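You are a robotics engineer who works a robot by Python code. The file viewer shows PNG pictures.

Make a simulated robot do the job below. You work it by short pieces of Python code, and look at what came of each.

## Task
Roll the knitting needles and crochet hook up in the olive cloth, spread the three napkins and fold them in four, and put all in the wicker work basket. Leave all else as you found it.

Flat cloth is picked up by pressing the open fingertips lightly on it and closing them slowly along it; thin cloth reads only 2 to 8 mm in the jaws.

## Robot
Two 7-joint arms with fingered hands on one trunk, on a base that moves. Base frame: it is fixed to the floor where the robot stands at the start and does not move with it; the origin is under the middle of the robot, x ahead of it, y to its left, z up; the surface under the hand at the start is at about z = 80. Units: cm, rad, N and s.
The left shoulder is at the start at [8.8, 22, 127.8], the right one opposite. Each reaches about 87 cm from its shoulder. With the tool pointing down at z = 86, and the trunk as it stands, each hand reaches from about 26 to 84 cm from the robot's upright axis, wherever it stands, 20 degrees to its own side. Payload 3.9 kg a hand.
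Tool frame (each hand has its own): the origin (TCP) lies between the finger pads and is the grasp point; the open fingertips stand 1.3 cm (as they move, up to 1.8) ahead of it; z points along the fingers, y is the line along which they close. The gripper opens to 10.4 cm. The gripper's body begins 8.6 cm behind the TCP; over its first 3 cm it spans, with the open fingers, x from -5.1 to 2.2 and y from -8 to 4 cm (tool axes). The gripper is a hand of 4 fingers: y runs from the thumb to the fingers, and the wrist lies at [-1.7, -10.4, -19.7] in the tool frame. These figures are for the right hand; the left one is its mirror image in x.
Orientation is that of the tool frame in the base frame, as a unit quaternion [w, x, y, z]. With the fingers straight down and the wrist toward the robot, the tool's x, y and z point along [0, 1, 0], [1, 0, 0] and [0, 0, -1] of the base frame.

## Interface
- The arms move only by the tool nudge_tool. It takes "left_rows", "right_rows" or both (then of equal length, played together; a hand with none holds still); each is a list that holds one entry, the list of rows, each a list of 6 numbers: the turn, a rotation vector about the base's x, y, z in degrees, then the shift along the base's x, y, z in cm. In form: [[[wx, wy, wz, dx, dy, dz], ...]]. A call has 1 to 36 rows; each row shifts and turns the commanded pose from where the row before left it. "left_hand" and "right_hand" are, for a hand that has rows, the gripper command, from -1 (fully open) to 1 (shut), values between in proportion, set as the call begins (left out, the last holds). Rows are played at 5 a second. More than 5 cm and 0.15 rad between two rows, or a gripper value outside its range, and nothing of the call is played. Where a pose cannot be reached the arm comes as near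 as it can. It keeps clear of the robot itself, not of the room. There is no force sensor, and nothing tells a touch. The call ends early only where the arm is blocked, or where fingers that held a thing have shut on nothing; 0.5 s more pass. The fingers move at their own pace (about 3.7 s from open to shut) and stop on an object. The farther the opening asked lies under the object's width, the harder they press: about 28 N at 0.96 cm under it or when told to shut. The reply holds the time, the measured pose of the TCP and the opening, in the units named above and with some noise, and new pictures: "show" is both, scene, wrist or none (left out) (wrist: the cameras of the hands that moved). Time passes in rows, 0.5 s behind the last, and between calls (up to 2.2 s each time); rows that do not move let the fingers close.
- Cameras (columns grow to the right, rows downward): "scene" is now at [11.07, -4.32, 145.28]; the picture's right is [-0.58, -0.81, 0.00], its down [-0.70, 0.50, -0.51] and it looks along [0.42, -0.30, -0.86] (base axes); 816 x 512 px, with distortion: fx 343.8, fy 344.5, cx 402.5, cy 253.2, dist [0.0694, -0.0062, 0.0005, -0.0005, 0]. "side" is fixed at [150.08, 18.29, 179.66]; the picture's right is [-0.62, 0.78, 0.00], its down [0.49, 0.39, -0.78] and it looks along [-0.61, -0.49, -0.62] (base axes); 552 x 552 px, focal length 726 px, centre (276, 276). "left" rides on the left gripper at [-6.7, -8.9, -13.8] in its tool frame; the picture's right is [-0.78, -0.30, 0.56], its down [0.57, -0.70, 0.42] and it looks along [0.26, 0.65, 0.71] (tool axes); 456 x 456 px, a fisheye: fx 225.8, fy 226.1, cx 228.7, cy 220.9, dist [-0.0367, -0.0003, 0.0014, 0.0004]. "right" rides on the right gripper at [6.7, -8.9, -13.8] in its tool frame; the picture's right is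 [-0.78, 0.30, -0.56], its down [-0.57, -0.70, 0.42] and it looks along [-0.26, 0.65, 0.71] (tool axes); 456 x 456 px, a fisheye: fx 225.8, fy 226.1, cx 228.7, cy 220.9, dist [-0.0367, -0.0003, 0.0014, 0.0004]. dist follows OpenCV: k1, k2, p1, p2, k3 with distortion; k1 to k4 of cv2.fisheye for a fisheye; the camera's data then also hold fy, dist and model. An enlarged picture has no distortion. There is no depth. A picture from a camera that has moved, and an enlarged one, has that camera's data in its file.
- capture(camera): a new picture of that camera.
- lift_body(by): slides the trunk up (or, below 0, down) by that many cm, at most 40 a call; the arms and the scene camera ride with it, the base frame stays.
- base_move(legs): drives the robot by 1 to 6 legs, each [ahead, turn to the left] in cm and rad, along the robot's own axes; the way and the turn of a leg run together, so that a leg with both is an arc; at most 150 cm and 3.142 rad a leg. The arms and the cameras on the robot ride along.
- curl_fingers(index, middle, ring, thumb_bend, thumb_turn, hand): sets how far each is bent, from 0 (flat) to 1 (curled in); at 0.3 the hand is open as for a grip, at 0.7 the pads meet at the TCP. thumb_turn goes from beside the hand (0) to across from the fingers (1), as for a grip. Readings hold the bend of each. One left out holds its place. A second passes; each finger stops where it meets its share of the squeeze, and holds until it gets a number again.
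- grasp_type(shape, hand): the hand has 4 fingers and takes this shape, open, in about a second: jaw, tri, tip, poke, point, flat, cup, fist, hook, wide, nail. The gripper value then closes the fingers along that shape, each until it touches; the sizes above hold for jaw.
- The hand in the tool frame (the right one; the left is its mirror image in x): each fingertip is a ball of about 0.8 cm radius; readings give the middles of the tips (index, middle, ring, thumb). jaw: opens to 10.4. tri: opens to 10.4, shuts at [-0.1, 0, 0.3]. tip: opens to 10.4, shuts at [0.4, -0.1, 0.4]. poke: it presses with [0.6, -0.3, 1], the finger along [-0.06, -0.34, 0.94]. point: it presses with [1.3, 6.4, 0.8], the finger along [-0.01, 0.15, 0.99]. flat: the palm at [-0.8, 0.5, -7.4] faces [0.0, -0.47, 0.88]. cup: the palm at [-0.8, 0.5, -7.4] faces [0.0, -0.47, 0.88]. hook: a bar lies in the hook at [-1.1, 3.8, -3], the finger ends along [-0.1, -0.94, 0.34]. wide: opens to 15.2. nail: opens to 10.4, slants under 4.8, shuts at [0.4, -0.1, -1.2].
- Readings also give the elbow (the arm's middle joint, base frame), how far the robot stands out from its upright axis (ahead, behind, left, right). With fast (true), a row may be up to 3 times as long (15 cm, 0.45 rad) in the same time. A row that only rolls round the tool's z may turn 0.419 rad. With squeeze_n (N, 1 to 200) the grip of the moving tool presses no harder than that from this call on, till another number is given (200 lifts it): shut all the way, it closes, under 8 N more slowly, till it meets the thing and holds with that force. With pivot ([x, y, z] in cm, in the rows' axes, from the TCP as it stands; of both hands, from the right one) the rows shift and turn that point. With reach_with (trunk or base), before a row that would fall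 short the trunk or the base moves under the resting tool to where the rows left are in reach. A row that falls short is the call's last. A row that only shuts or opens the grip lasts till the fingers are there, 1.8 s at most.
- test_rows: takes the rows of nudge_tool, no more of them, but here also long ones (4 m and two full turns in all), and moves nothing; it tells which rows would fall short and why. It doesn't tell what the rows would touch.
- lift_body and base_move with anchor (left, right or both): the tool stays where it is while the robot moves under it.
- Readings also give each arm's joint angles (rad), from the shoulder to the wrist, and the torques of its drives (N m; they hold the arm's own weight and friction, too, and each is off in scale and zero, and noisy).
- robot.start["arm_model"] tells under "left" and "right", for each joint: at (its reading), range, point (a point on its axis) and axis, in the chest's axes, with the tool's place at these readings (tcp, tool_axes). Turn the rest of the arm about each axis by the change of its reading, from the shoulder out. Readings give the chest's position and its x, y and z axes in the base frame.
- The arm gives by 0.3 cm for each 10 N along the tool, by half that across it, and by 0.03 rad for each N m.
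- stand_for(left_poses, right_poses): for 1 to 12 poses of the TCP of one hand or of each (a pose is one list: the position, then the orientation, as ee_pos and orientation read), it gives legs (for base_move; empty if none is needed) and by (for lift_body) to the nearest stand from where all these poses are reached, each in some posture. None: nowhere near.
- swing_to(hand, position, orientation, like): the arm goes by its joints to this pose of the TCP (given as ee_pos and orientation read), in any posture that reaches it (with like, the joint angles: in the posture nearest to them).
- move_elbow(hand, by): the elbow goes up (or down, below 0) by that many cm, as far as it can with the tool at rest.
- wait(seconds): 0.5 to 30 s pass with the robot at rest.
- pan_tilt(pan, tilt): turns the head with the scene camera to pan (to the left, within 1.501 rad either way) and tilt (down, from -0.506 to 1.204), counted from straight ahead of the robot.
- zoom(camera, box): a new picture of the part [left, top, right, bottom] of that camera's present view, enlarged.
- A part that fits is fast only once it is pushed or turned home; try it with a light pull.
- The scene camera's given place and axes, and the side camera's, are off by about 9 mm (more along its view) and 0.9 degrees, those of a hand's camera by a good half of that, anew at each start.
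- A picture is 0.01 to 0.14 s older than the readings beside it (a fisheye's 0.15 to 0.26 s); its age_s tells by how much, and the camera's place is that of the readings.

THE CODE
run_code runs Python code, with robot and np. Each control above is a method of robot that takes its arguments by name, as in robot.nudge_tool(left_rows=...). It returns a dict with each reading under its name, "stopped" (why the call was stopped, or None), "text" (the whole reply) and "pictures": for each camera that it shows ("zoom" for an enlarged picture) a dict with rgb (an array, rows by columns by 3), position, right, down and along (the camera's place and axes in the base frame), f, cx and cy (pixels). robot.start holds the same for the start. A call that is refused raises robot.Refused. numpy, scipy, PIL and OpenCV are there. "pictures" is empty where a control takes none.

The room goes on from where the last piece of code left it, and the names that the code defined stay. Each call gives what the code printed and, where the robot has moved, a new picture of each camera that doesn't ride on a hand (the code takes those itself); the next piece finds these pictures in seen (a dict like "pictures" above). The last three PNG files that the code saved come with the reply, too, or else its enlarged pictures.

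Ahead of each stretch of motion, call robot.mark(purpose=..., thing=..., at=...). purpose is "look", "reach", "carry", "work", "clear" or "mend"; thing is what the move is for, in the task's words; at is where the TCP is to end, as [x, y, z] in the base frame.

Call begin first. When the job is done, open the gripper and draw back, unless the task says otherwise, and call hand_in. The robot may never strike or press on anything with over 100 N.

Request:
begin()

```text
The code runs in /workdir/runs/start0.
time_s: 0.0
left_ee_pos: [43.85, -4.71, 99.55]
left_orientation: [0.002, 0.705, 0.71, -0.002]
left_finger_gap: 10.38
left_shape: jaw
left_bend: [0.3, 0.3, 0.3, 0.3, 0.98]
left_fingertips: [[-1.16, 5.95, 0.25], [1.11, 6.01, 0.34], [3.48, 6.03, -0.03], [0.03, -5.97, 0.09]]
left_joint angles: [1.107, 0.634, -1.422, 2.241, 0.508, -1.691, 1.799]
left_joint torques: [18.89, 1.46, 11.32, 1.4, -1.56, -0.03, 0.08]
left_elbow: [34.29, 32.0, 118.0]
right_ee_pos: [34.84, -49.78, 100.77]
right_orientation: [0.002, 0.708, 0.707, 0.003]
right_finger_gap: 10.38
right_shape: jaw
right_bend: [0.3, 0.3, 0.3, 0.3, 0.98]
right_fingertips: [[1.18, 5.9, 0.26], [-1.14, 6.03, 0.37], [-3.55, 5.87, 0.02], [0.02, -6.02, 0.14]]
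right_joint angles: [0.113, 2.506, -0.911, 2.129, -2.702, -0.209, -1.452]
right_joint torques: [5.18, 12.04, 3.6, -3.56, 0.12, 0.18, -0.13]
right_elbow: [7.3, -41.3, 148.71]
trunk travel left (down, up): [-72.0, 22.0]
robot x, y, heading: [0.25, -0.47, 0.006]
stands out: [51.0, 24.0, 38.0, 55.0]
chest position: [0.03, -0.0, 126.71]
chest axes: [[1.0, 0.0, -0.0001], [0.0, 1.0, 0.0001], [0.0001, -0.0001, 1.0]]
head pan, tilt: [-0.618, 1.031]
at 0 s; pictures: scene, side
```

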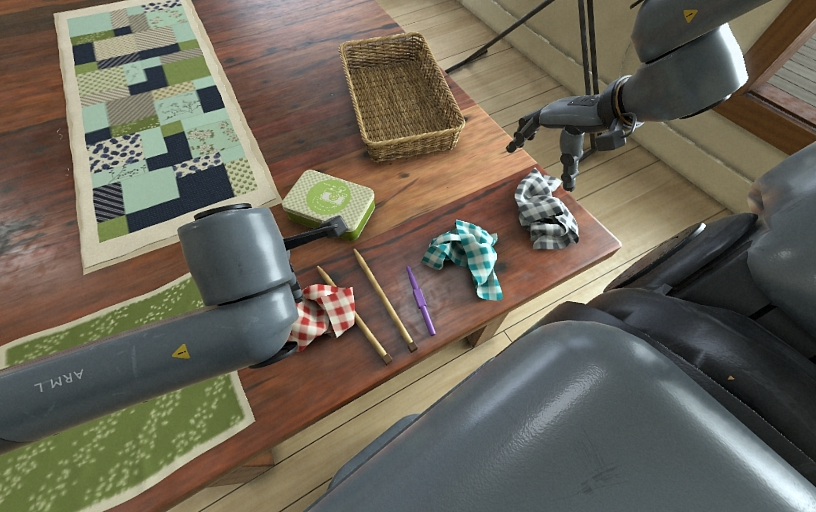

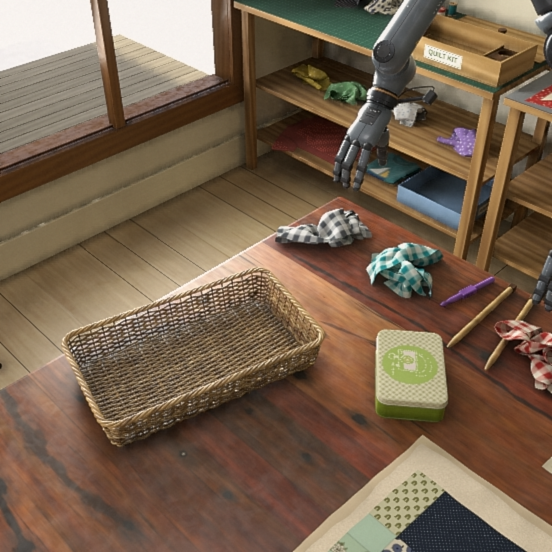

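```python
s=robot.start
print(s.keys())
for k,v in s.items():
    if k not in('pictures','text'): print(k,v)
for k,p in s['pictures'].items():
    print(k,{a:(b if a!='rgb' else b.shape) for a,b in p.items()})
r=robot.zoom(camera='scene',box=[240,160,640,400])
print({a:(b if a!='rgb' else b.shape) for a,b in r['pictures']['zoom'].items()})
r=robot.zoom(camera='scene',box=[0,250,330,512])
```

```text
dict_keys(['stopped', 'text', 'time_s', 'left_ee_pos', 'left_orientation', 'left_finger_gap', 'left_shape', 'left_bend', 'left_fingertips', 'left_joint angles', 'left_joint torques', 'left_elbow', 'right_ee_pos', 'right_orientation', 'right_finger_gap', 'right_shape', 'right_bend', 'right_fingertips', 'right_joint angles', 'right_joint torques', 'right_elbow', 'trunk travel left (down, up)', 'robot x, y, heading', 'stands out', 'chest position', 'chest axes', 'head pan, tilt', 'pictures', 'arm_model'])
stopped None
time_s 0.0
left_ee_pos [43.85, -4.71, 99.55]
left_orientation [0.002, 0.705, 0.71, -0.002]
left_finger_gap 10.38
left_shape jaw
left_bend [0.3, 0.3, 0.3, 0.3, 0.98]
left_fingertips [[-1.16, 5.95, 0.25], [1.11, 6.01, 0.34], [3.48, 6.03, -0.03], [0.03, -5.97, 0.09]]
left_joint angles [1.107, 0.634, -1.422, 2.241, 0.508, -1.691, 1.799]
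left_joint torques [18.89, 1.46, 11.32, 1.4, -1.56, -0.03, 0.08]
left_elbow [34.29, 32.0, 118.0]
right_ee_pos [34.84, -49.78, 100.77]
right_orientation [0.002, 0.708, 0.707, 0.003]
right_finger_gap 10.38
right_shape jaw
right_bend [0.3, 0.3, 0.3, 0.3, 0.98]
right_fingertips [[1.18, 5.9, 0.26], [-1.14, 6.03, 0.37], [-3.55, 5.87, 0.02], [0.02, -6.02, 0.14]]
right_joint angles [0.113, 2.506, -0.911, 2.129, -2.702, -0.209, -1.452]
right_joint torques [5.18, 12.04, 3.6, -3.56, 0.12, 0.18, -0.13]
right_elbow [7.3, -41.3, 148.71]
trunk travel left (down, up) [-72.0, 22.0]
robot x, y, heading [0.25, -0.47, 0.006]
stands out [51.0, 24.0, 38.0, 55.0]
chest position [0.03, -0.0, 126.71]
chest axes [[1.0, 0.0, -0.0001], [0.0, 1.0, 0.0001], [0.0001, -0.0001, 1.0]]
head pan, tilt [-0.618, 1.031]
arm_model {'left': {'at': [1.10602, 0.63338, -1.42297, 2.24065, 0.50719, -1.69087, 1.79961], 'range': [[-1.15192, 2.96706], [-0.40143, 2.56563], [-2.56563, 2.56563], [0.03491, 2.51327], [-2.86234, 2.86234], [-2.00713, 2.00713], [-3.00197, 3.00197]], 'point': [[6.98, 15.37, 0.01], [8.82, 21.99, 1.09], [16.15, 25.79, -1.58], [34.3, 32.0, -8.68], [34.25, 20.81, -10.31], [33.35, -2.99, -7.51], [36.66, -2.99, -11.9]], 'axis': [[0.0, -0.9554, -0.2954], [0.4482, -0.2641, 0.8541], [-0.8447, -0.4378, 0.3079], [-0.4002, 0.1346, -0.9065], [0.2458, 0.9687, 0.0353], [-0.7786, 0.219, -0.588], [-0.6026, 0.0002, 0.798]], 'slides': [False, False, False, False, False, False, False], 'tcp': [43.82, -4.7, -27.15], 'tool_axes': [[-0.0062, 1.0, -0.005], [1.0, 0.0062, 0.001], [0.001, -0.0049, -1.0]]}, 'right': {'at': [0.11362, 2.50559, -0.91106, 2.13, -2.7016, -0.20874, -1.45264], 'range': [[-1.15192, 2.96706], [-0.40143, 2.56563], [-2.56563, 2.56563], [0.03491, 2.51327], [-2.86234, 2.86234], [-2.00713, 2.00713], [-3.00197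, 3.00197]], 'point': [[6.98, -15.34, 0.01], [7.22, -22.28, 0.02], [6.63, -27.45, 6.97], [7.3, -41.32, 21.99], [14.89, -46.03, 15.06], [24.24, -51.48, -6.33], [27.58, -51.48, -10.7]], 'axis': [[0.0, -0.9553, 0.2956], [-0.9935, -0.0335, -0.1084], [-0.0673, -0.5951, 0.8009], [0.7291, 0.5186, 0.4466], [0.6131, -0.2048, -0.763], [-0.7892, -0.1156, -0.6031], [0.6071, 0.0011, -0.7946]], 'slides': [False, False, False, False, False, False, False], 'tcp': [34.82, -49.77, -25.92], 'tool_axes': [[0.0011, 1.0, 0.0023], [1.0, -0.0011, 0.0066], [0.0066, 0.0022, -1.0]]}}
scene {'position': array([ 11.07,  -4.32, 145.28]), 'right': array([-0.58  , -0.8146,  0.    ]), 'down': array([-0.6989,  0.4976, -0.5137]), 'along': array([ 0.4185, -0.2979, -0.858 ]), 'f': 343.8, 'cx': 402.5, 'cy': 253.2, 'fy': 344.5, 'dist': array([ 0.0694, -0.0062,  0.0005, -0.0005,  0.    ]), 'model': 'radial', 'age_s': 0.113, 'rgb': (512, 816, 3)}
right {'position': array([ 25.95, -43.08, 114.48]), 'right': array([ 0.2901, -0.778 ,  0.5573]), 'down': array([-0.7   , -0.5696, -0.4307]), 'along': array([ 0.6525, -0.2652, -0.7098]), 'f': 225.8, 'cx': 228.7, 'cy': 220.9, 'fy': 226.1, 'dist': array([-0.0367, -0.0003,  0.0014,  0.0004]), 'model': 'fisheye', 'age_s': 0.191, 'rgb': (456, 456, 3)}
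left {'position': array([ 34.85, -11.38, 113.35]), 'right': array([-0.2922, -0.7798, -0.5537]), 'down': array([-0.7033,  0.5675, -0.4282]), 'along': array([ 0.648 ,  0.2643, -0.7143]), 'f': 225.8, 'cx': 228.7, 'cy': 220.9, 'fy': 226.1, 'dist': array([-0.0367, -0.0003,  0.0014,  0.0004]), 'model': 'fisheye', 'age_s': 0.221, 'rgb': (456, 456, 3)}
side {'position': array([150.08,  18.29, 179.66]), 'right': array([-0.6211,  0.7837,  0.    ]), 'down': array([ 0.4894,  0.3879, -0.781 ]), 'along': array([-0.6121, -0.4851, -0.6245]), 'f': 725.6, 'cx': 276.0, 'cy': 276.0, 'age_s': 0.119, 'rgb': (552, 552, 3)}
{'position': array([ 11.07,  -4.32, 145.28]), 'right': array([-0.58  , -0.8146,  0.    ]), 'down': array([-0.6989,  0.4976, -0.5137]), 'along': array([ 0.4185, -0.2979, -0.858 ]), 'f': 718.1, 'cx': 333.9, 'cy': 200.6, 'age_s': 0.113, 'rgb': (510, 816, 3)}
at 0 s; pictures: 002_zoom.png, 003_zoom.png
```

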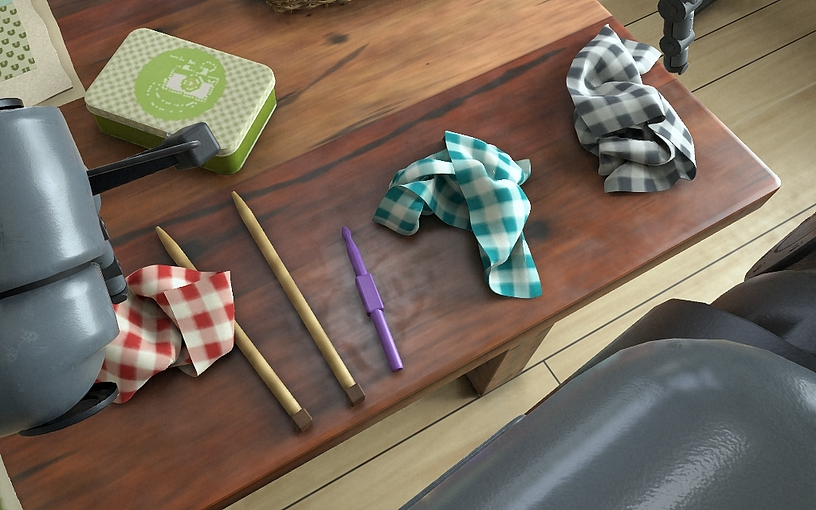

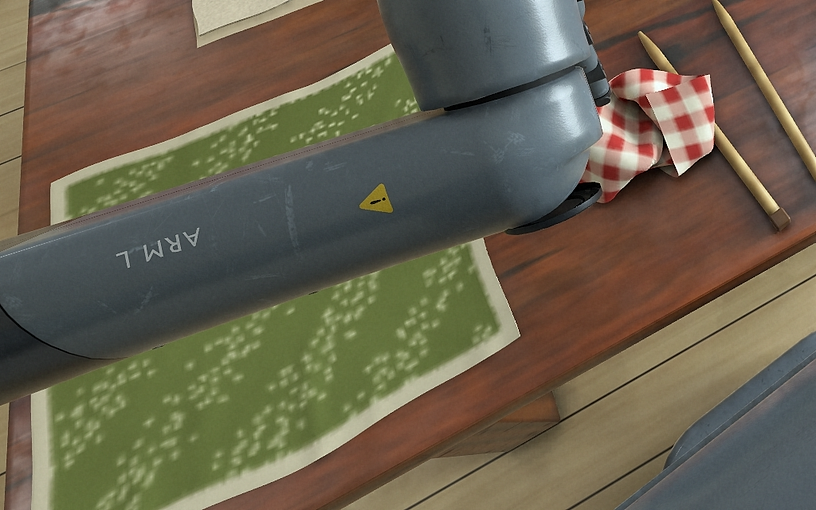

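```python
import cv2, numpy as np
from PIL import Image
from scipy.spatial.transform import Rotation as Rot
np.set_printoptions(precision=2,suppress=True,linewidth=150)
def Rm(p): return np.array([p['right'],p['down'],p['along']],float)
def proj(p,P):
    P=np.asarray(P,float); sh=P.shape[:-1]
    c=(P.reshape(-1,3)-p['position'])@Rm(p).T
    z=np.maximum(c[:,2],1e-6)
    x=c[:,0]/z;y=c[:,1]/z
    m=p.get('model'); fx=p['f'];fy=p.get('fy',fx)
    if m=='radial':
        k1,k2,p1,p2,k3=p['dist'];r2=x*x+y*y
        bad=r2>5
        g=1+k1*r2+k2*r2**2+k3*r2**3
        x,y=x*g+2*p1*x*y+p2*(r2+2*x*x),y*g+p1*(r2+2*y*y)+2*p2*x*y
        x[bad]=1e3
    elif m=='fisheye':
        rr=np.hypot(c[:,0],c[:,1])+1e-9;th=np.arctan2(rr,c[:,2]);k=p['dist']
        td=th*(1+k[0]*th**2+k[1]*th**4+k[2]*th**6+k[3]*th**8)
        x=c[:,0]/rr*td;y=c[:,1]/rr*td
    u=np.stack([fx*x+p['cx'],fy*y+p['cy']],-1)
    if m!='fisheye': u[c[:,2]<=0]=-1e4
    return u.reshape(*sh,2)
def ray(p,uv):
    m=p.get('model'); fx=p['f'];fy=p.get('fy',fx)
    x=(uv[0]-p['cx'])/fx;y=(uv[1]-p['cy'])/fy
    if m=='radial':
        q=cv2.undistortPointsIter(np.array([[[x,y]]],float),np.eye(3),np.array(p['dist'],float),None,None,(3,50,1e-10))[0,0];d=np.array([q[0],q[1],1])
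    elif m=='fisheye':
        td=np.hypot(x,y)+1e-9;th=td;k=p['dist']
        for _ in range(20): th=td/(1+k[0]*th**2+k[1]*th**4+k[2]*th**6+k[3]*th**8)
        d=np.array([x/td*np.sin(th),y/td*np.sin(th),np.cos(th)])
    else: d=np.array([x,y,1])
    d=d@Rm(p);return d/np.linalg.norm(d)
def hit(p,uv,z=80):
    d=ray(p,uv);return p['position']+d*(z-p['position'][2])/d[2]
def tri(obs):
    A=np.zeros((3,3));b=np.zeros(3)
    for p,uv in obs:
        d=ray(p,uv);M=np.eye(3)-np.outer(d,d);A+=M;b+=M@p['position']
    X=np.linalg.solve(A,b)
    return X,[round(float(np.linalg.norm(np.cross(X-p['position'],ray(p,uv)))),2) for p,uv in obs]
def top(p,x0,x1,y0,y1,z=80,s=10,grid=5,name=None):
    # up = +x, left=+y
    xs=x1-(np.arange(int((x1-x0)*s))+.5)/s; ys=y1-(np.arange(int((y1-y0)*s))+.5)/s
    X,Y=np.meshgrid(xs,ys,indexing='ij')
    u=proj(p,np.stack([X,Y,np.full_like(X,z)],-1)).astype(np.float32)
    im=cv2.remap(np.ascontiguousarray(p['rgb']),u[...,0],u[...,1],cv2.INTER_CUBIC)
    if grid:
        ov=im.copy()
        for x in range(int(np.ceil(x0/grid))*grid,int(x1)+1,grid):
            r=int((x1-x)*s);cv2.line(ov,(0,r),(im.shape[1],r),(255,255,255),1)
        for y in range(int(np.ceil(y0/grid))*grid,int(y1)+1,grid):
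            c=int((y1-y)*s);cv2.line(ov,(c,0),(c,im.shape[0]),(255,255,255),1)
        im=cv2.addWeighted(im,.75,ov,.25,0)
        for x in range(int(np.ceil(x0/grid))*grid,int(x1)+1,grid):
            cv2.putText(im,str(x),(1,int((x1-x)*s)+4),0,.4,(255,255,0),1,cv2.LINE_AA)
        for y in range(int(np.ceil(y0/grid))*grid,int(y1)+1,grid):
            cv2.putText(im,str(y),(int((y1-y)*s)-10,11),0,.4,(255,255,0),1,cv2.LINE_AA)
    if name: Image.fromarray(im).save(name)
    return im
def save(im,name,k=1):
    if k!=1: im=cv2.resize(im,None,fx=k,fy=k,interpolation=cv2.INTER_CUBIC)
    Image.fromarray(im).save(name)
P0=s['pictures']
top(P0['scene'],15,115,-70,70,s=8,name='t1.png')
top(P0['side'],15,115,-70,70,s=8,name='t2.png')
save(np.hstack([P0['left']['rgb'],P0['right']['rgb']]),'h.png',1.5)
```

```text
at 0 s; pictures: t1.png, t2.png, h.png
```

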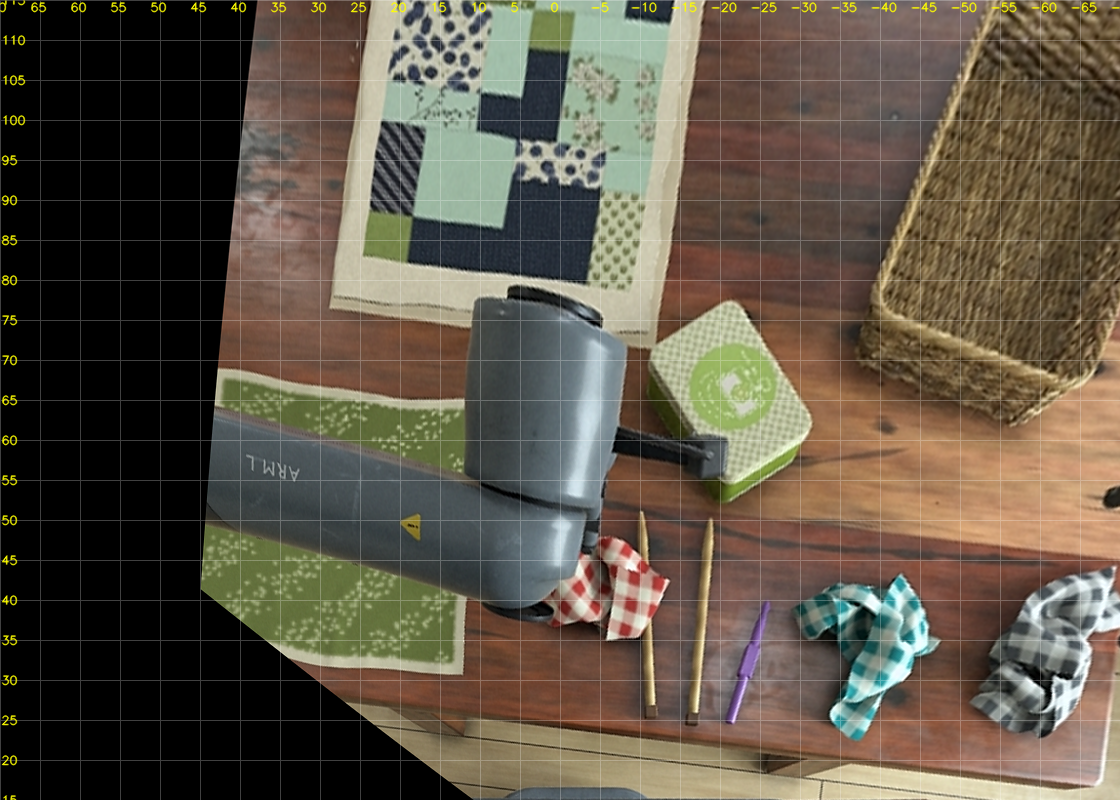

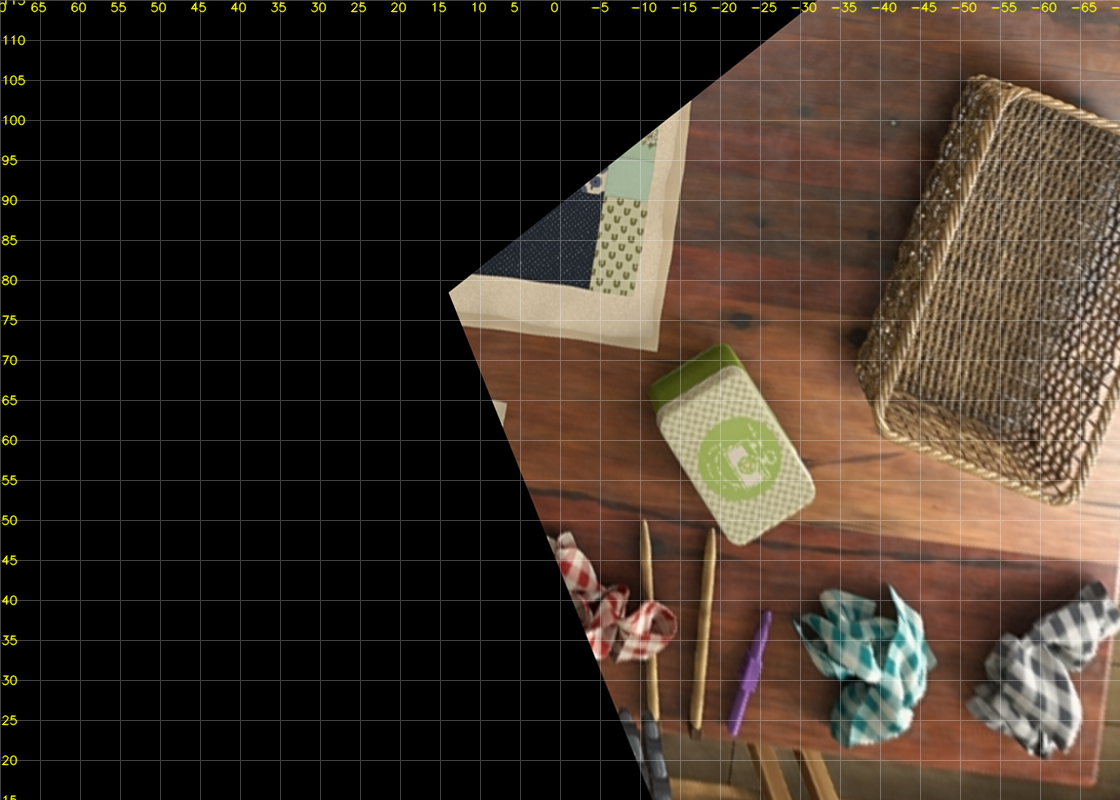

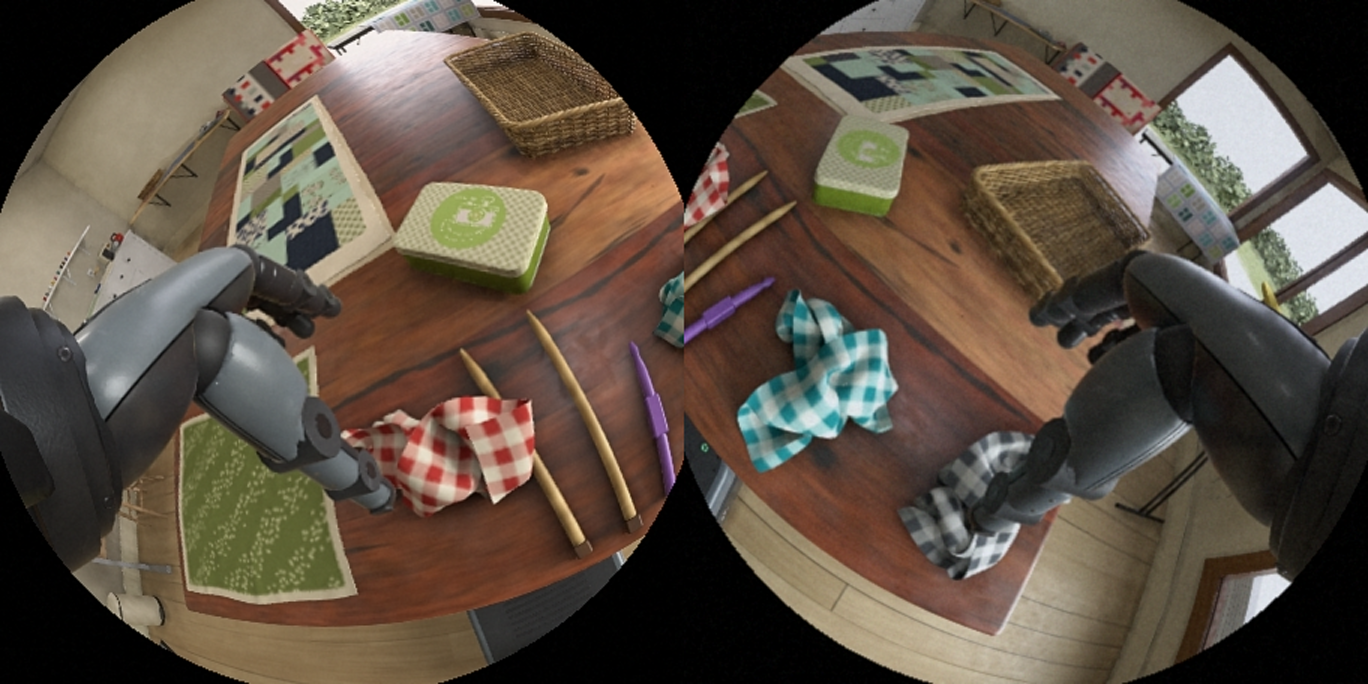

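```python
Z1=robot.zoom(camera='scene',box=[300,235,500,375])['pictures']['zoom']
Z2=robot.zoom(camera='side',box=[420,260,552,392])['pictures']['zoom']
L0=robot.capture(camera='left')['pictures']['left']
R0=robot.capture(camera='right')['pictures']['right']
a=[top(p,20,56,-30,2,z=80.6,s=16) for p in (Z1,Z2,L0)]
save(np.hstack(a),'t1.png')
save(Z1['rgb'],'z1.png')
top(L0,15,85,-30,60,s=10,name='t2.png')
```

```text
at 0 s; pictures: t1.png, z1.png, t2.png
```

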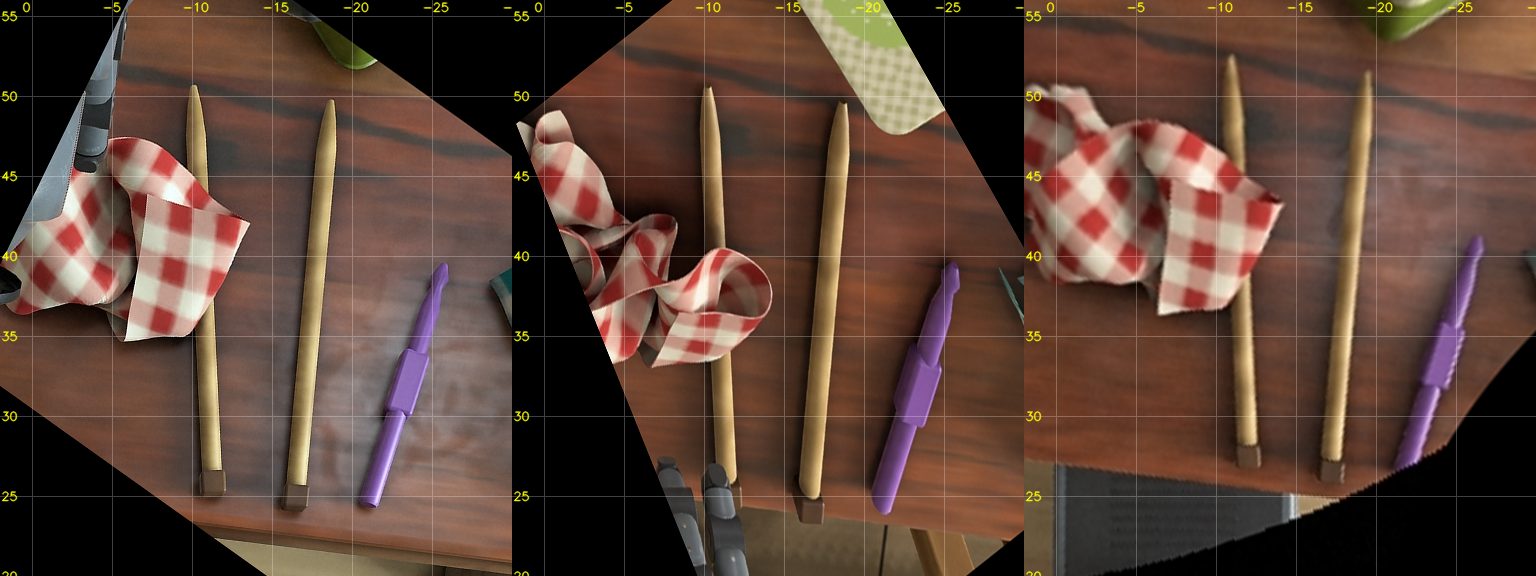

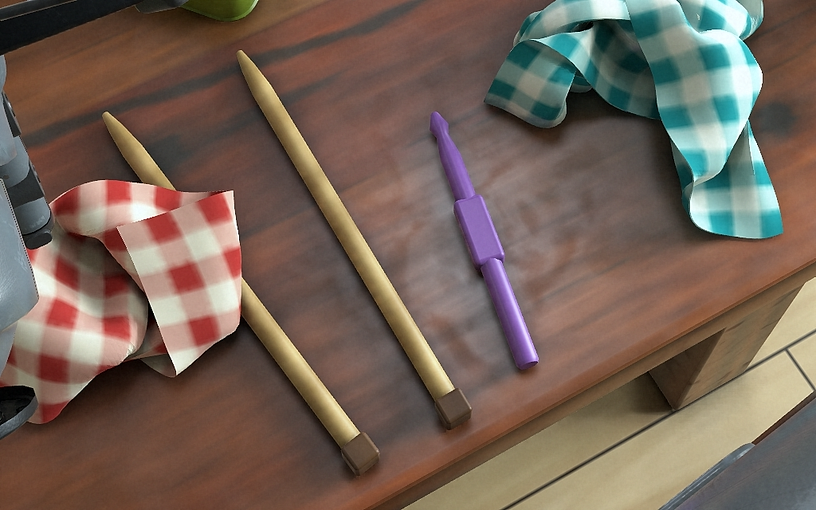

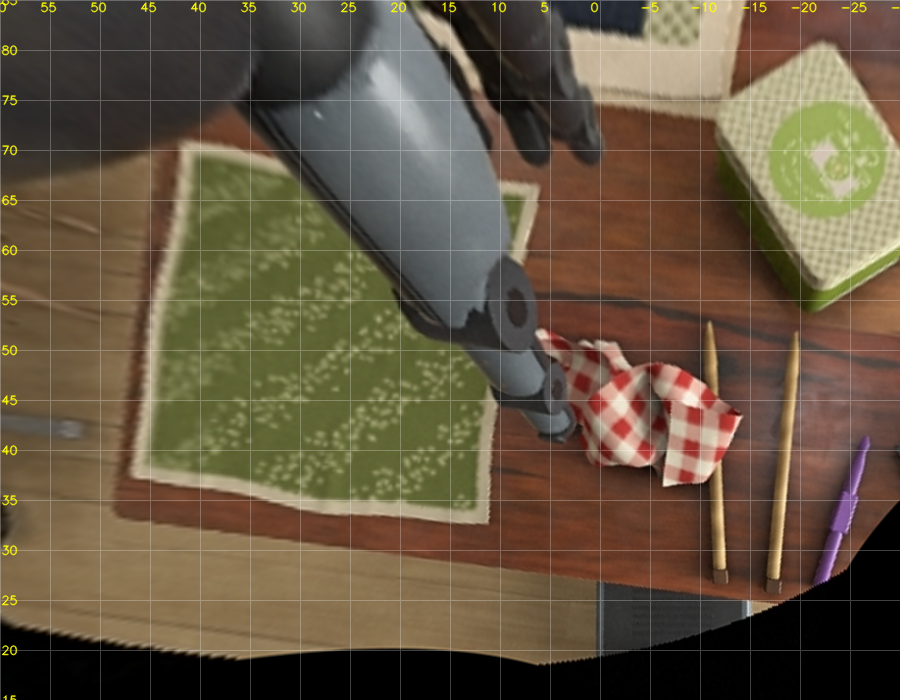

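```python
def q2R(q): return Rot.from_quat([q[1],q[2],q[3],q[0]]).as_matrix()
def R2q(R):
    q=Rot.from_matrix(R).as_quat();return [q[3],q[0],q[1],q[2]]
def tips(st,h): return np.array(st[h+'_ee_pos'])+np.array(st[h+'_fingertips'])@q2R(st[h+'_orientation']).T
def drawtips(p,st,k=1,hands=('left','right')):
    im=cv2.resize(p['rgb'],None,fx=k,fy=k,interpolation=cv2.INTER_CUBIC)
    for h in hands:
        for t in tips(st,h):
            u=(proj(p,t)+.5)*k-.5
            rad=0.8*p['f']/np.linalg.norm(t-p['position'])*k
            if np.abs(u).max()<5000: cv2.circle(im,(int(u[0]*16),int(u[1]*16)),int(rad*16),(255,0,0),1,cv2.LINE_AA,4)
    return im
Z3=robot.zoom(camera='scene',box=[480,110,616,210])['pictures']['zoom']
Z4=robot.zoom(camera='side',box=[315,115,407,207])['pictures']['zoom']
Z5=robot.zoom(camera='side',box=[460,230,552,322])['pictures']['zoom']
save(drawtips(Z3,s),'z1.png')
save(np.hstack([drawtips(Z4,s),drawtips(Z5,s)]),'z2.png')
save(np.hstack([drawtips(L0,s,3)[450:1100,300:900],drawtips(R0,s,3)[450:1100,450:1050]]),'z3.png')
for p in (Z3,Z4,Z5): print(p['rgb'].shape,proj(p,tips(s,'right')),proj(p,tips(s,'left')))
```

```text
(510, 816, 3) [[196.09 178.12]
 [239.   152.79]
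 [292.   121.57]
 [472.05 366.52]] [[ -998.56   594.03]
 [-1065.33   629.45]
 [-1141.96   660.01]
 [ -860.13   888.21]]
(552, 552, 3) [[218.99 448.76]
 [160.5  430.84]
 [106.24 397.5 ]
 [377.27 299.37]] [[1298.04 1118.83]
 [1373.78 1155.16]
 [1459.   1180.49]
 [1496.7   925.76]]
(552, 552, 3) [[-651.01 -241.24]
 [-709.5  -259.16]
 [-763.76 -292.5 ]
 [-492.73 -390.63]] [[428.04 428.83]
 [503.78 465.16]
 [589.   490.49]
 [626.7  235.76]]
at 0 s; pictures: z1.png, z2.png, z3.png
```

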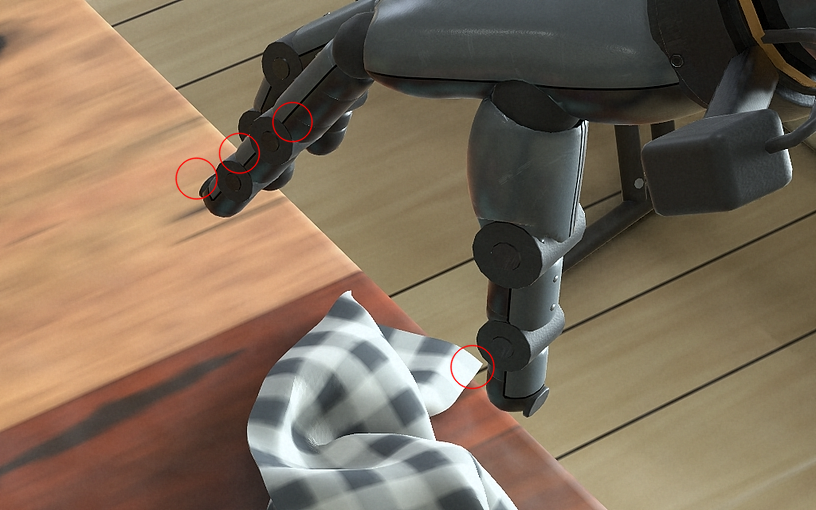

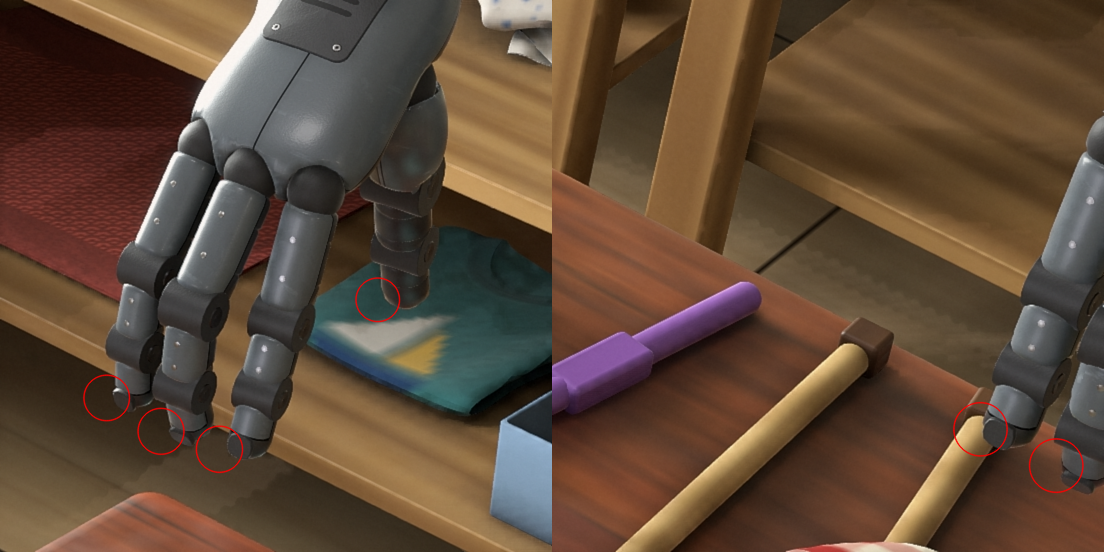

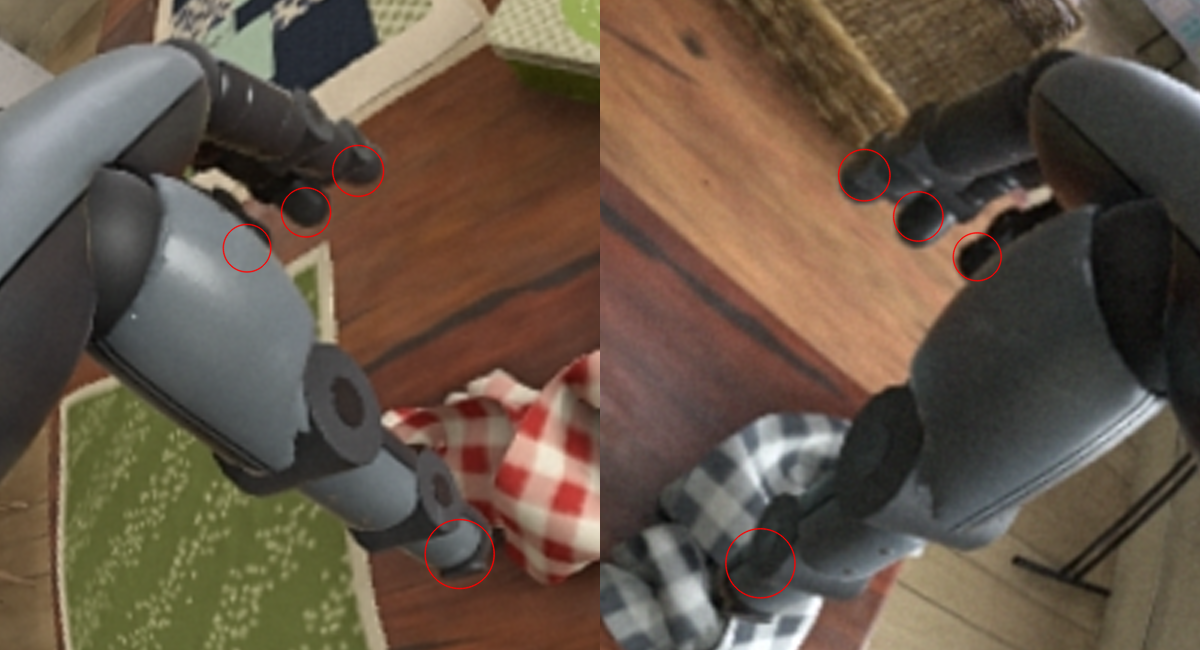

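```python
from scipy.optimize import least_squares
S0=robot.capture(camera='scene')['pictures']['scene']; D0=robot.capture(camera='side')['pictures']['side']
cams={'scene':S0,'side':D0,'left':L0,'right':R0}
def rect(p,s_=6,z=80): return top(p,15,115,-75,50,z=z,s=s_,grid=0)
def hp(im):
    g=cv2.cvtColor(im,cv2.COLOR_RGB2GRAY).astype(np.float32);g=np.log(g+8)
    return cv2.GaussianBlur(g,(0,0),1.5)-cv2.GaussianBlur(g,(0,0),7)
T={k:rect(p) for k,p in cams.items()};H={k:hp(v) for k,v in T.items()}
def px2w(c,r,s_=6): return np.array([115-(r+.5)/s_,50-(c+.5)/s_,80.])
M=[]
import itertools
vis=np.hstack([T['scene'].copy()])
for a,b in itertools.combinations(cams,2):
    pts=cv2.goodFeaturesToTrack(H[a],900,0.002,12,blockSize=11)[:,0].astype(int)
    n=0
    for c,r in pts:
        w=18;m=20
        if r<w+m or c<w+m or r>=H[a].shape[0]-w-m or c>=H[a].shape[1]-w-m: continue
        if (T[a][r-w:r+w+1,c-w:c+w+1].max(-1)<6).any():continue
        cc=cv2.matchTemplate(H[b][r-w-m:r+w+m+1,c-w-m:c+w+m+1],H[a][r-w:r+w+1,c-w:c+w+1],cv2.TM_CCOEFF_NORMED)
        i,j=np.unravel_index(cc.argmax(),cc.shape)
        if cc[i,j]<0.85 or min(i,j)<3 or max(i,j)>2*m-3: continue
        ring=cc[i-3:i+4,j-3:j+4].copy();ring[1:-1,1:-1]=-1
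        if cc[i,j]-ring.max()<0.025: continue
        di=.5*(cc[i-1,j]-cc[i+1,j])/(cc[i-1,j]-2*cc[i,j]+cc[i+1,j]);dj=.5*(cc[i,j-1]-cc[i,j+1])/(cc[i,j-1]-2*cc[i,j]+cc[i,j+1])
        A=px2w(c,r);B=px2w(c+j-m+dj,r+i-m+di)
        M.append((a,b,proj(cams[a],A),proj(cams[b],B),A,B));n+=1
        cv2.line(vis,(int(c),int(r)),(int(c+j-m),int(r+i-m)),{'side':(255,255,0),'left':(0,255,255),'right':(255,0,255)}[b],1);cv2.circle(vis,(int(c),int(r)),2,(255,255,255),-1)
    print(a,b,n)
save(vis,'t1.png',1.5)
```

```text
scene side 23
scene left 111
scene right 26
side left 19
side right 2
left right 50
at 0 s; pictures: t1.png
```

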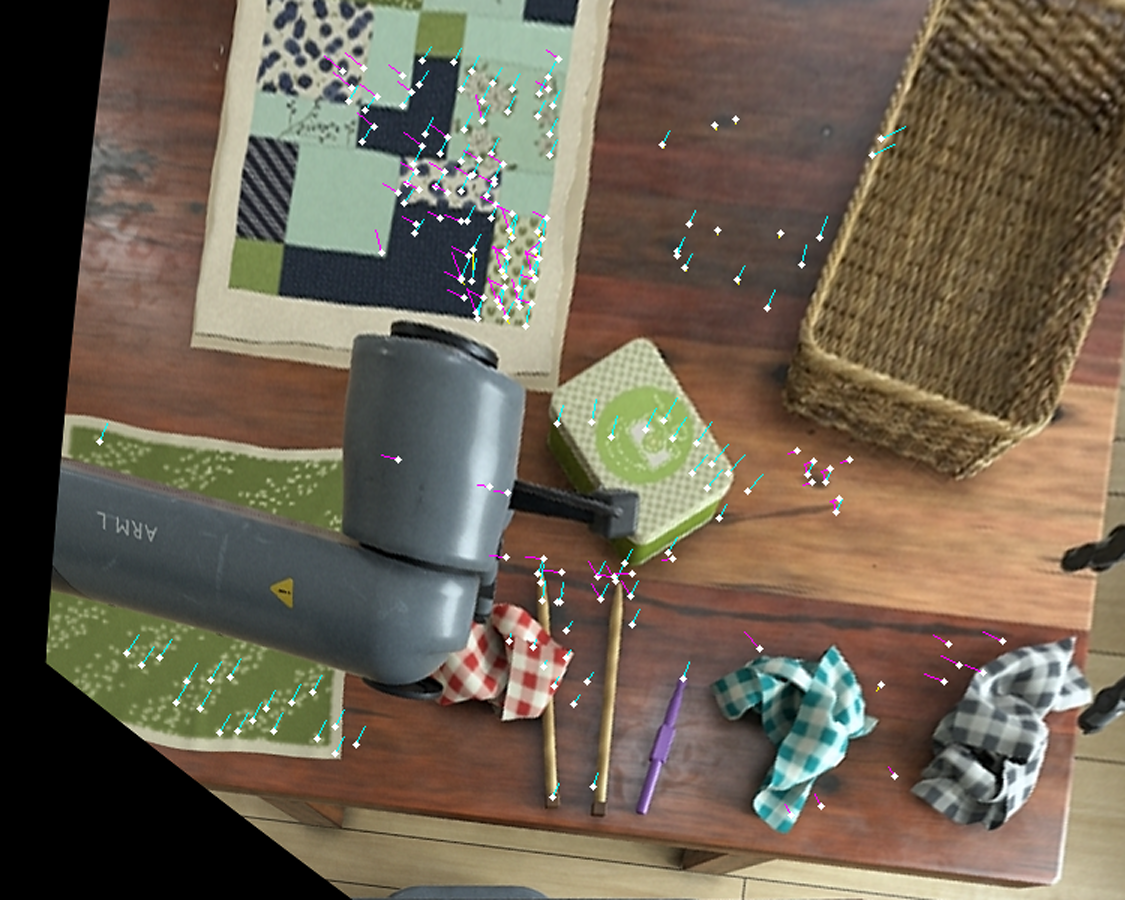

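```python
def adj(p,e):
    q=dict(p);R=Rm(p)
    q['position']=p['position']+e[:3]@R
    R2=Rot.from_rotvec(np.radians(e[3:6])).as_matrix().T@R
    q['right'],q['down'],q['along']=R2;return q
names=['scene','side','left','right']
TR=tips(s,'right');TL=tips(s,'left')
tipobs=[('scene',Z3,'right',TR[0],(226,194)),('scene',Z3,'right',TR[3],(515,390)),('scene',Z3,'right',TR[2],(325,135)),
('side',Z4,'right',TR[0],(253,436)),('side',Z4,'right',TR[1],(190,420)),('side',Z4,'right',TR[2],(137,388)),('side',Z4,'right',TR[3],(404,286)),
('side',Z5,'left',TL[0],(463,420)),('side',Z5,'left',TL[1],(535,462)),
('left',L0,None,TL[0],((358+300)/3-.33,(166+450)/3-.33)),('left',L0,None,TL[1],((306+300)/3-.33,(206+450)/3-.33)),('left',L0,None,TL[3],((458+300)/3-.33,(548+450)/3-.33)),
('right',R0,None,TR[0],((266+450)/3-.33,(178+450)/3-.33)),('right',R0,None,TR[1],((320+450)/3-.33,(220+450)/3-.33)),('right',R0,None,TR[2],((378+450)/3-.33,(261+450)/3-.33))]
def good(A):
    x,y,_=A
    if 51<x<79 and -33<y<-9: return False
    if 33<x<49 and -14<y<5: return False
    if 40<x<80 and -20<y<12 and x>52 and x<78: return False
    if y<-40 and x>68: return False
    if x<44 and y<-28: return False
    return True
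MM=[m for m in M if good(m[4])]
RA=[(m[0],m[1],Rm(cams[m[0]])@ray(cams[m[0]],m[2]),m[3],m[4]) for m in MM]
def res(v):
    E={n:v[6*i:6*i+6] for i,n in enumerate(names)};zt=v[24];off={'left':v[25:28],'right':v[28:31],None:np.zeros(3)}
    C={n:adj(cams[n],E[n]) for n in names}
    for n in('left','right'): C[n]['position']=C[n]['position']+off[n]
    r=[]
    for a,b,dc,ub,A in RA:
        d=dc@Rm(C[a]);z=zt+(0.3 if (A[0]>72 and A[1]>-18) or A[1]>11 else 0.)
        X=C[a]['position']+d*(z-C[a]['position'][2])/d[2]
        e=(proj(C[b],X)-ub)/0.5
        r+=list(e/np.sqrt(1+(e@e)/4)**.8)
    for n,p,h,X,u in tipobs:
        q=adj(p,E[n]);r+=list((proj(q,X+off[h])-u)/p['f']*np.linalg.norm(X-p['position'])/0.15)
    for n in names:
        k=1 if n in('scene','side') else .6
        r+=list(E[n]/(k*np.array([.5,.5,.8,.55,.55,.55])))
    r+=list(v[25:31]/.22);r.append((zt-80)/1.)
    return np.array(r)
v0=np.zeros(31);v0[24]=80
sol=least_squares(res,v0);v=sol.x
print(v[:24].reshape(4,6),v[24:],np.median(np.abs(sol.fun[:2*len(RA)])))
print(sol.fun[2*len(RA):2*len(RA)+2*len(tipobs)].reshape(-1,2).T)
print(np.sqrt(np.diag(np.linalg.inv(sol.jac.T@sol.jac)))[24])
ERR={n:v[6*i:6*i+6].copy() for i,n in enumerate(names)};ZT=v[24]
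def cap(c): return adj(robot.capture(camera=c)['pictures'][c],ERR[c])
def zm(c,box): return adj(robot.zoom(camera=c,box=[int(b) for b in box])['pictures']['zoom'],ERR[c])
a=[top(adj(p,ERR[n]),20,56,-30,2,z=ZT+.65,s=16) for n,p in (('scene',Z1),('side',Z2),('left',L0))]
save(np.hstack(a),'t1.png')
```

```text
[[-0.08 -1.19  1.59 -0.05 -0.39  0.4 ]
 [-0.29  0.05 -0.05 -0.09 -0.23  0.06]
 [ 0.05  0.12 -0.45 -0.12 -0.27  0.26]
 [-0.05  0.09  0.98  0.5   0.32 -0.43]] [80.42 -0.03  0.18 -0.01 -0.23 -0.   -0.02] 0.23167939340215754
[[-0.05 -0.19 -0.29 -1.13 -0.11 -0.42  0.41  0.12  0.94  0.36  0.63  0.27 -0.53 -0.11  0.57]
 [ 0.36 -0.17  0.22  0.24 -0.17 -0.46  0.4   0.13 -1.01  0.07  0.31 -1.43 -0.43 -0.09  0.28]]
0.18513601826056983
at 0 s; pictures: t1.png
```

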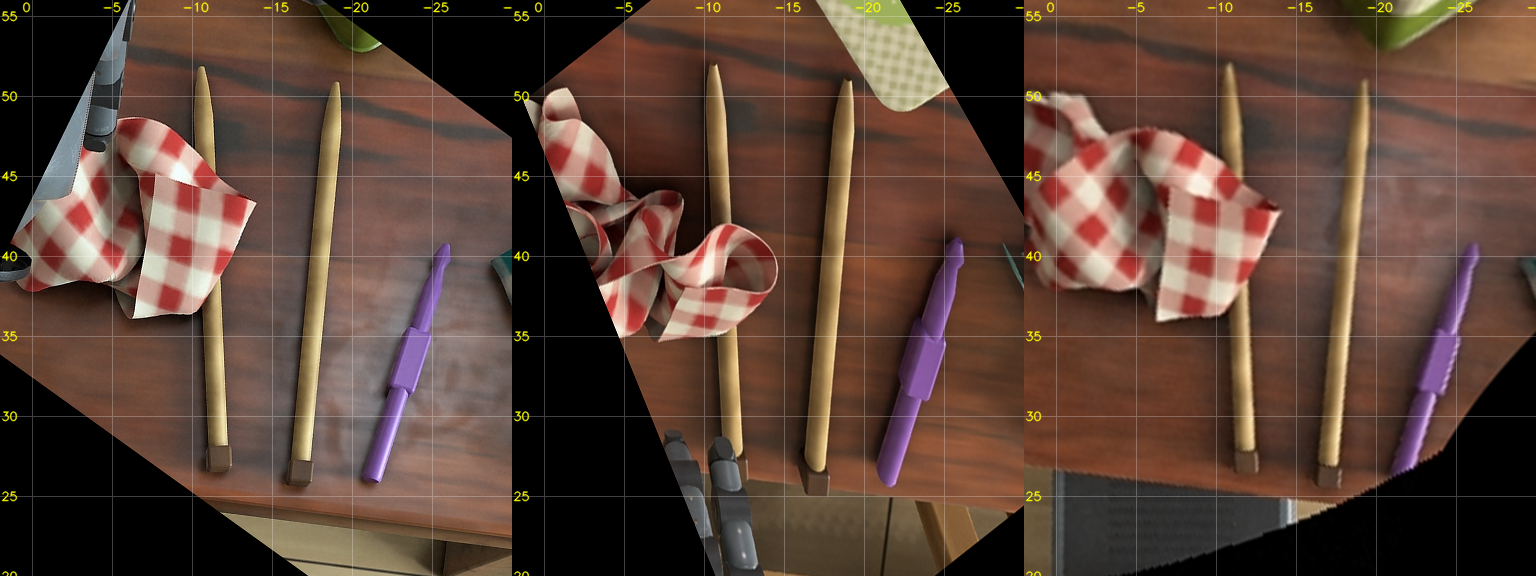

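```python
D=adj(D0,ERR['side']);S=adj(S0,ERR['scene']);Lc=adj(L0,ERR['left']);Rc=adj(R0,ERR['right'])
for u in [(250,167),(460,258),(483,275),(130,222)]: print('floor',u,hit(D,u,0))
for u in [(237,5),(492,97),(505,100)]: print('top',u,[hit(D,u,z) for z in (80,90)])
print('legs',hit(S,(473,345),0),hit(S,(272,465),0))
# basket rim
for a,b in [((373,153),(325,337)),((464,122),(265,268)),((341,44),(110,436)),((419,33),(63,340))]:
    print('rim',tri([(S,a),(D,b)]))
AM=s['arm_model']
def fk(h,q,chest=None):
    m=AM[h];T=np.eye(4);pts=[]
    for i in range(7):
        a=np.array(m['axis'][i]);p=np.array(m['point'][i]);pts.append(T[:3,:3]@p+T[:3,3])
        R=Rot.from_rotvec(a/np.linalg.norm(a)*(q[i]-m['at'][i])).as_matrix();Ti=np.eye(4);Ti[:3,:3]=R;Ti[:3,3]=p-R@p;T=T@Ti
    P=T[:3,:3]@np.array(m['tcp'])+T[:3,3];R=T[:3,:3]@np.array(m['tool_axes']).T
    pts=np.array(pts)
    if chest is not None: c,Rc_=chest;return Rc_@P+c,Rc_@R,pts@Rc_.T+c
    return P,R,pts
def Rz(a): return Rot.from_euler('z',a,degrees=True).as_matrix()
def Ry(a): return Rot.from_euler('y',a,degrees=True).as_matrix()
def Rx(a): return Rot.from_euler('x',a,degrees=True).as_matrix()
RD=np.array([[0,1,0],[1,0,0],[0,0,-1.]]).T
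def ori(yaw=0,lean=0,roll=0): return Rz(yaw)@Ry(lean)@Rx(roll)@RD   # lean>0: fingers point back toward thumb side
def ik(h,P,R,chest,q0,w=0.02):
    lo,hi=np.array(AM[h]['range']).T
    def f(q):
        p,r,_=fk(h,q,chest);return np.r_[p-P,20*Rot.from_matrix(r@R.T).as_rotvec(),w*(q-q0)]
    o=least_squares(f,np.clip(q0,lo+.03,hi-.03),bounds=(lo+.02,hi-.02));return o.x,np.linalg.norm(o.fun[:6])
print(ori(0,45)[:,2])
save(np.hstack([cv2.resize(zm('side',[200,0,552,352])['rgb'],(700,700)),cv2.resize(Lc['rgb'],(700,700))]),'z1.png')
```

```text
floor (250, 167) [ -82.96 -184.66    0.  ]
floor (460, 258) [-80.13 -70.31   0.  ]
floor (483, 275) [-75.73 -57.99   0.  ]
floor (130, 222) [ -14.42 -195.38    0.  ]
top (237, 5) [array([ -75.87, -182.97,   80.  ]), array([ -53.17, -162.79,   90.  ])]
top (492, 97) [array([-59.71, -62.3 ,  80.  ]), array([-38.63, -54.23,  90.  ])]
top (505, 100) [array([-60.21, -58.14,  80.  ]), array([-39.08, -50.48,  90.  ])]
legs [ 29.96 -52.39   0.  ] [40.27 32.8   0.  ]
rim (array([ 68.05, -35.92,  86.19]), [0.28, 0.28])
rim (array([ 60.85, -56.82,  88.77]), [0.58, 0.58])
rim (array([108.51, -50.5 ,  87.25]), [1.01, 1.01])
rim (array([ 99.51, -72.73,  87.77]), [0.26, 0.26])
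[-0.71  0.   -0.71]
at 0 s; pictures: z1.png
```

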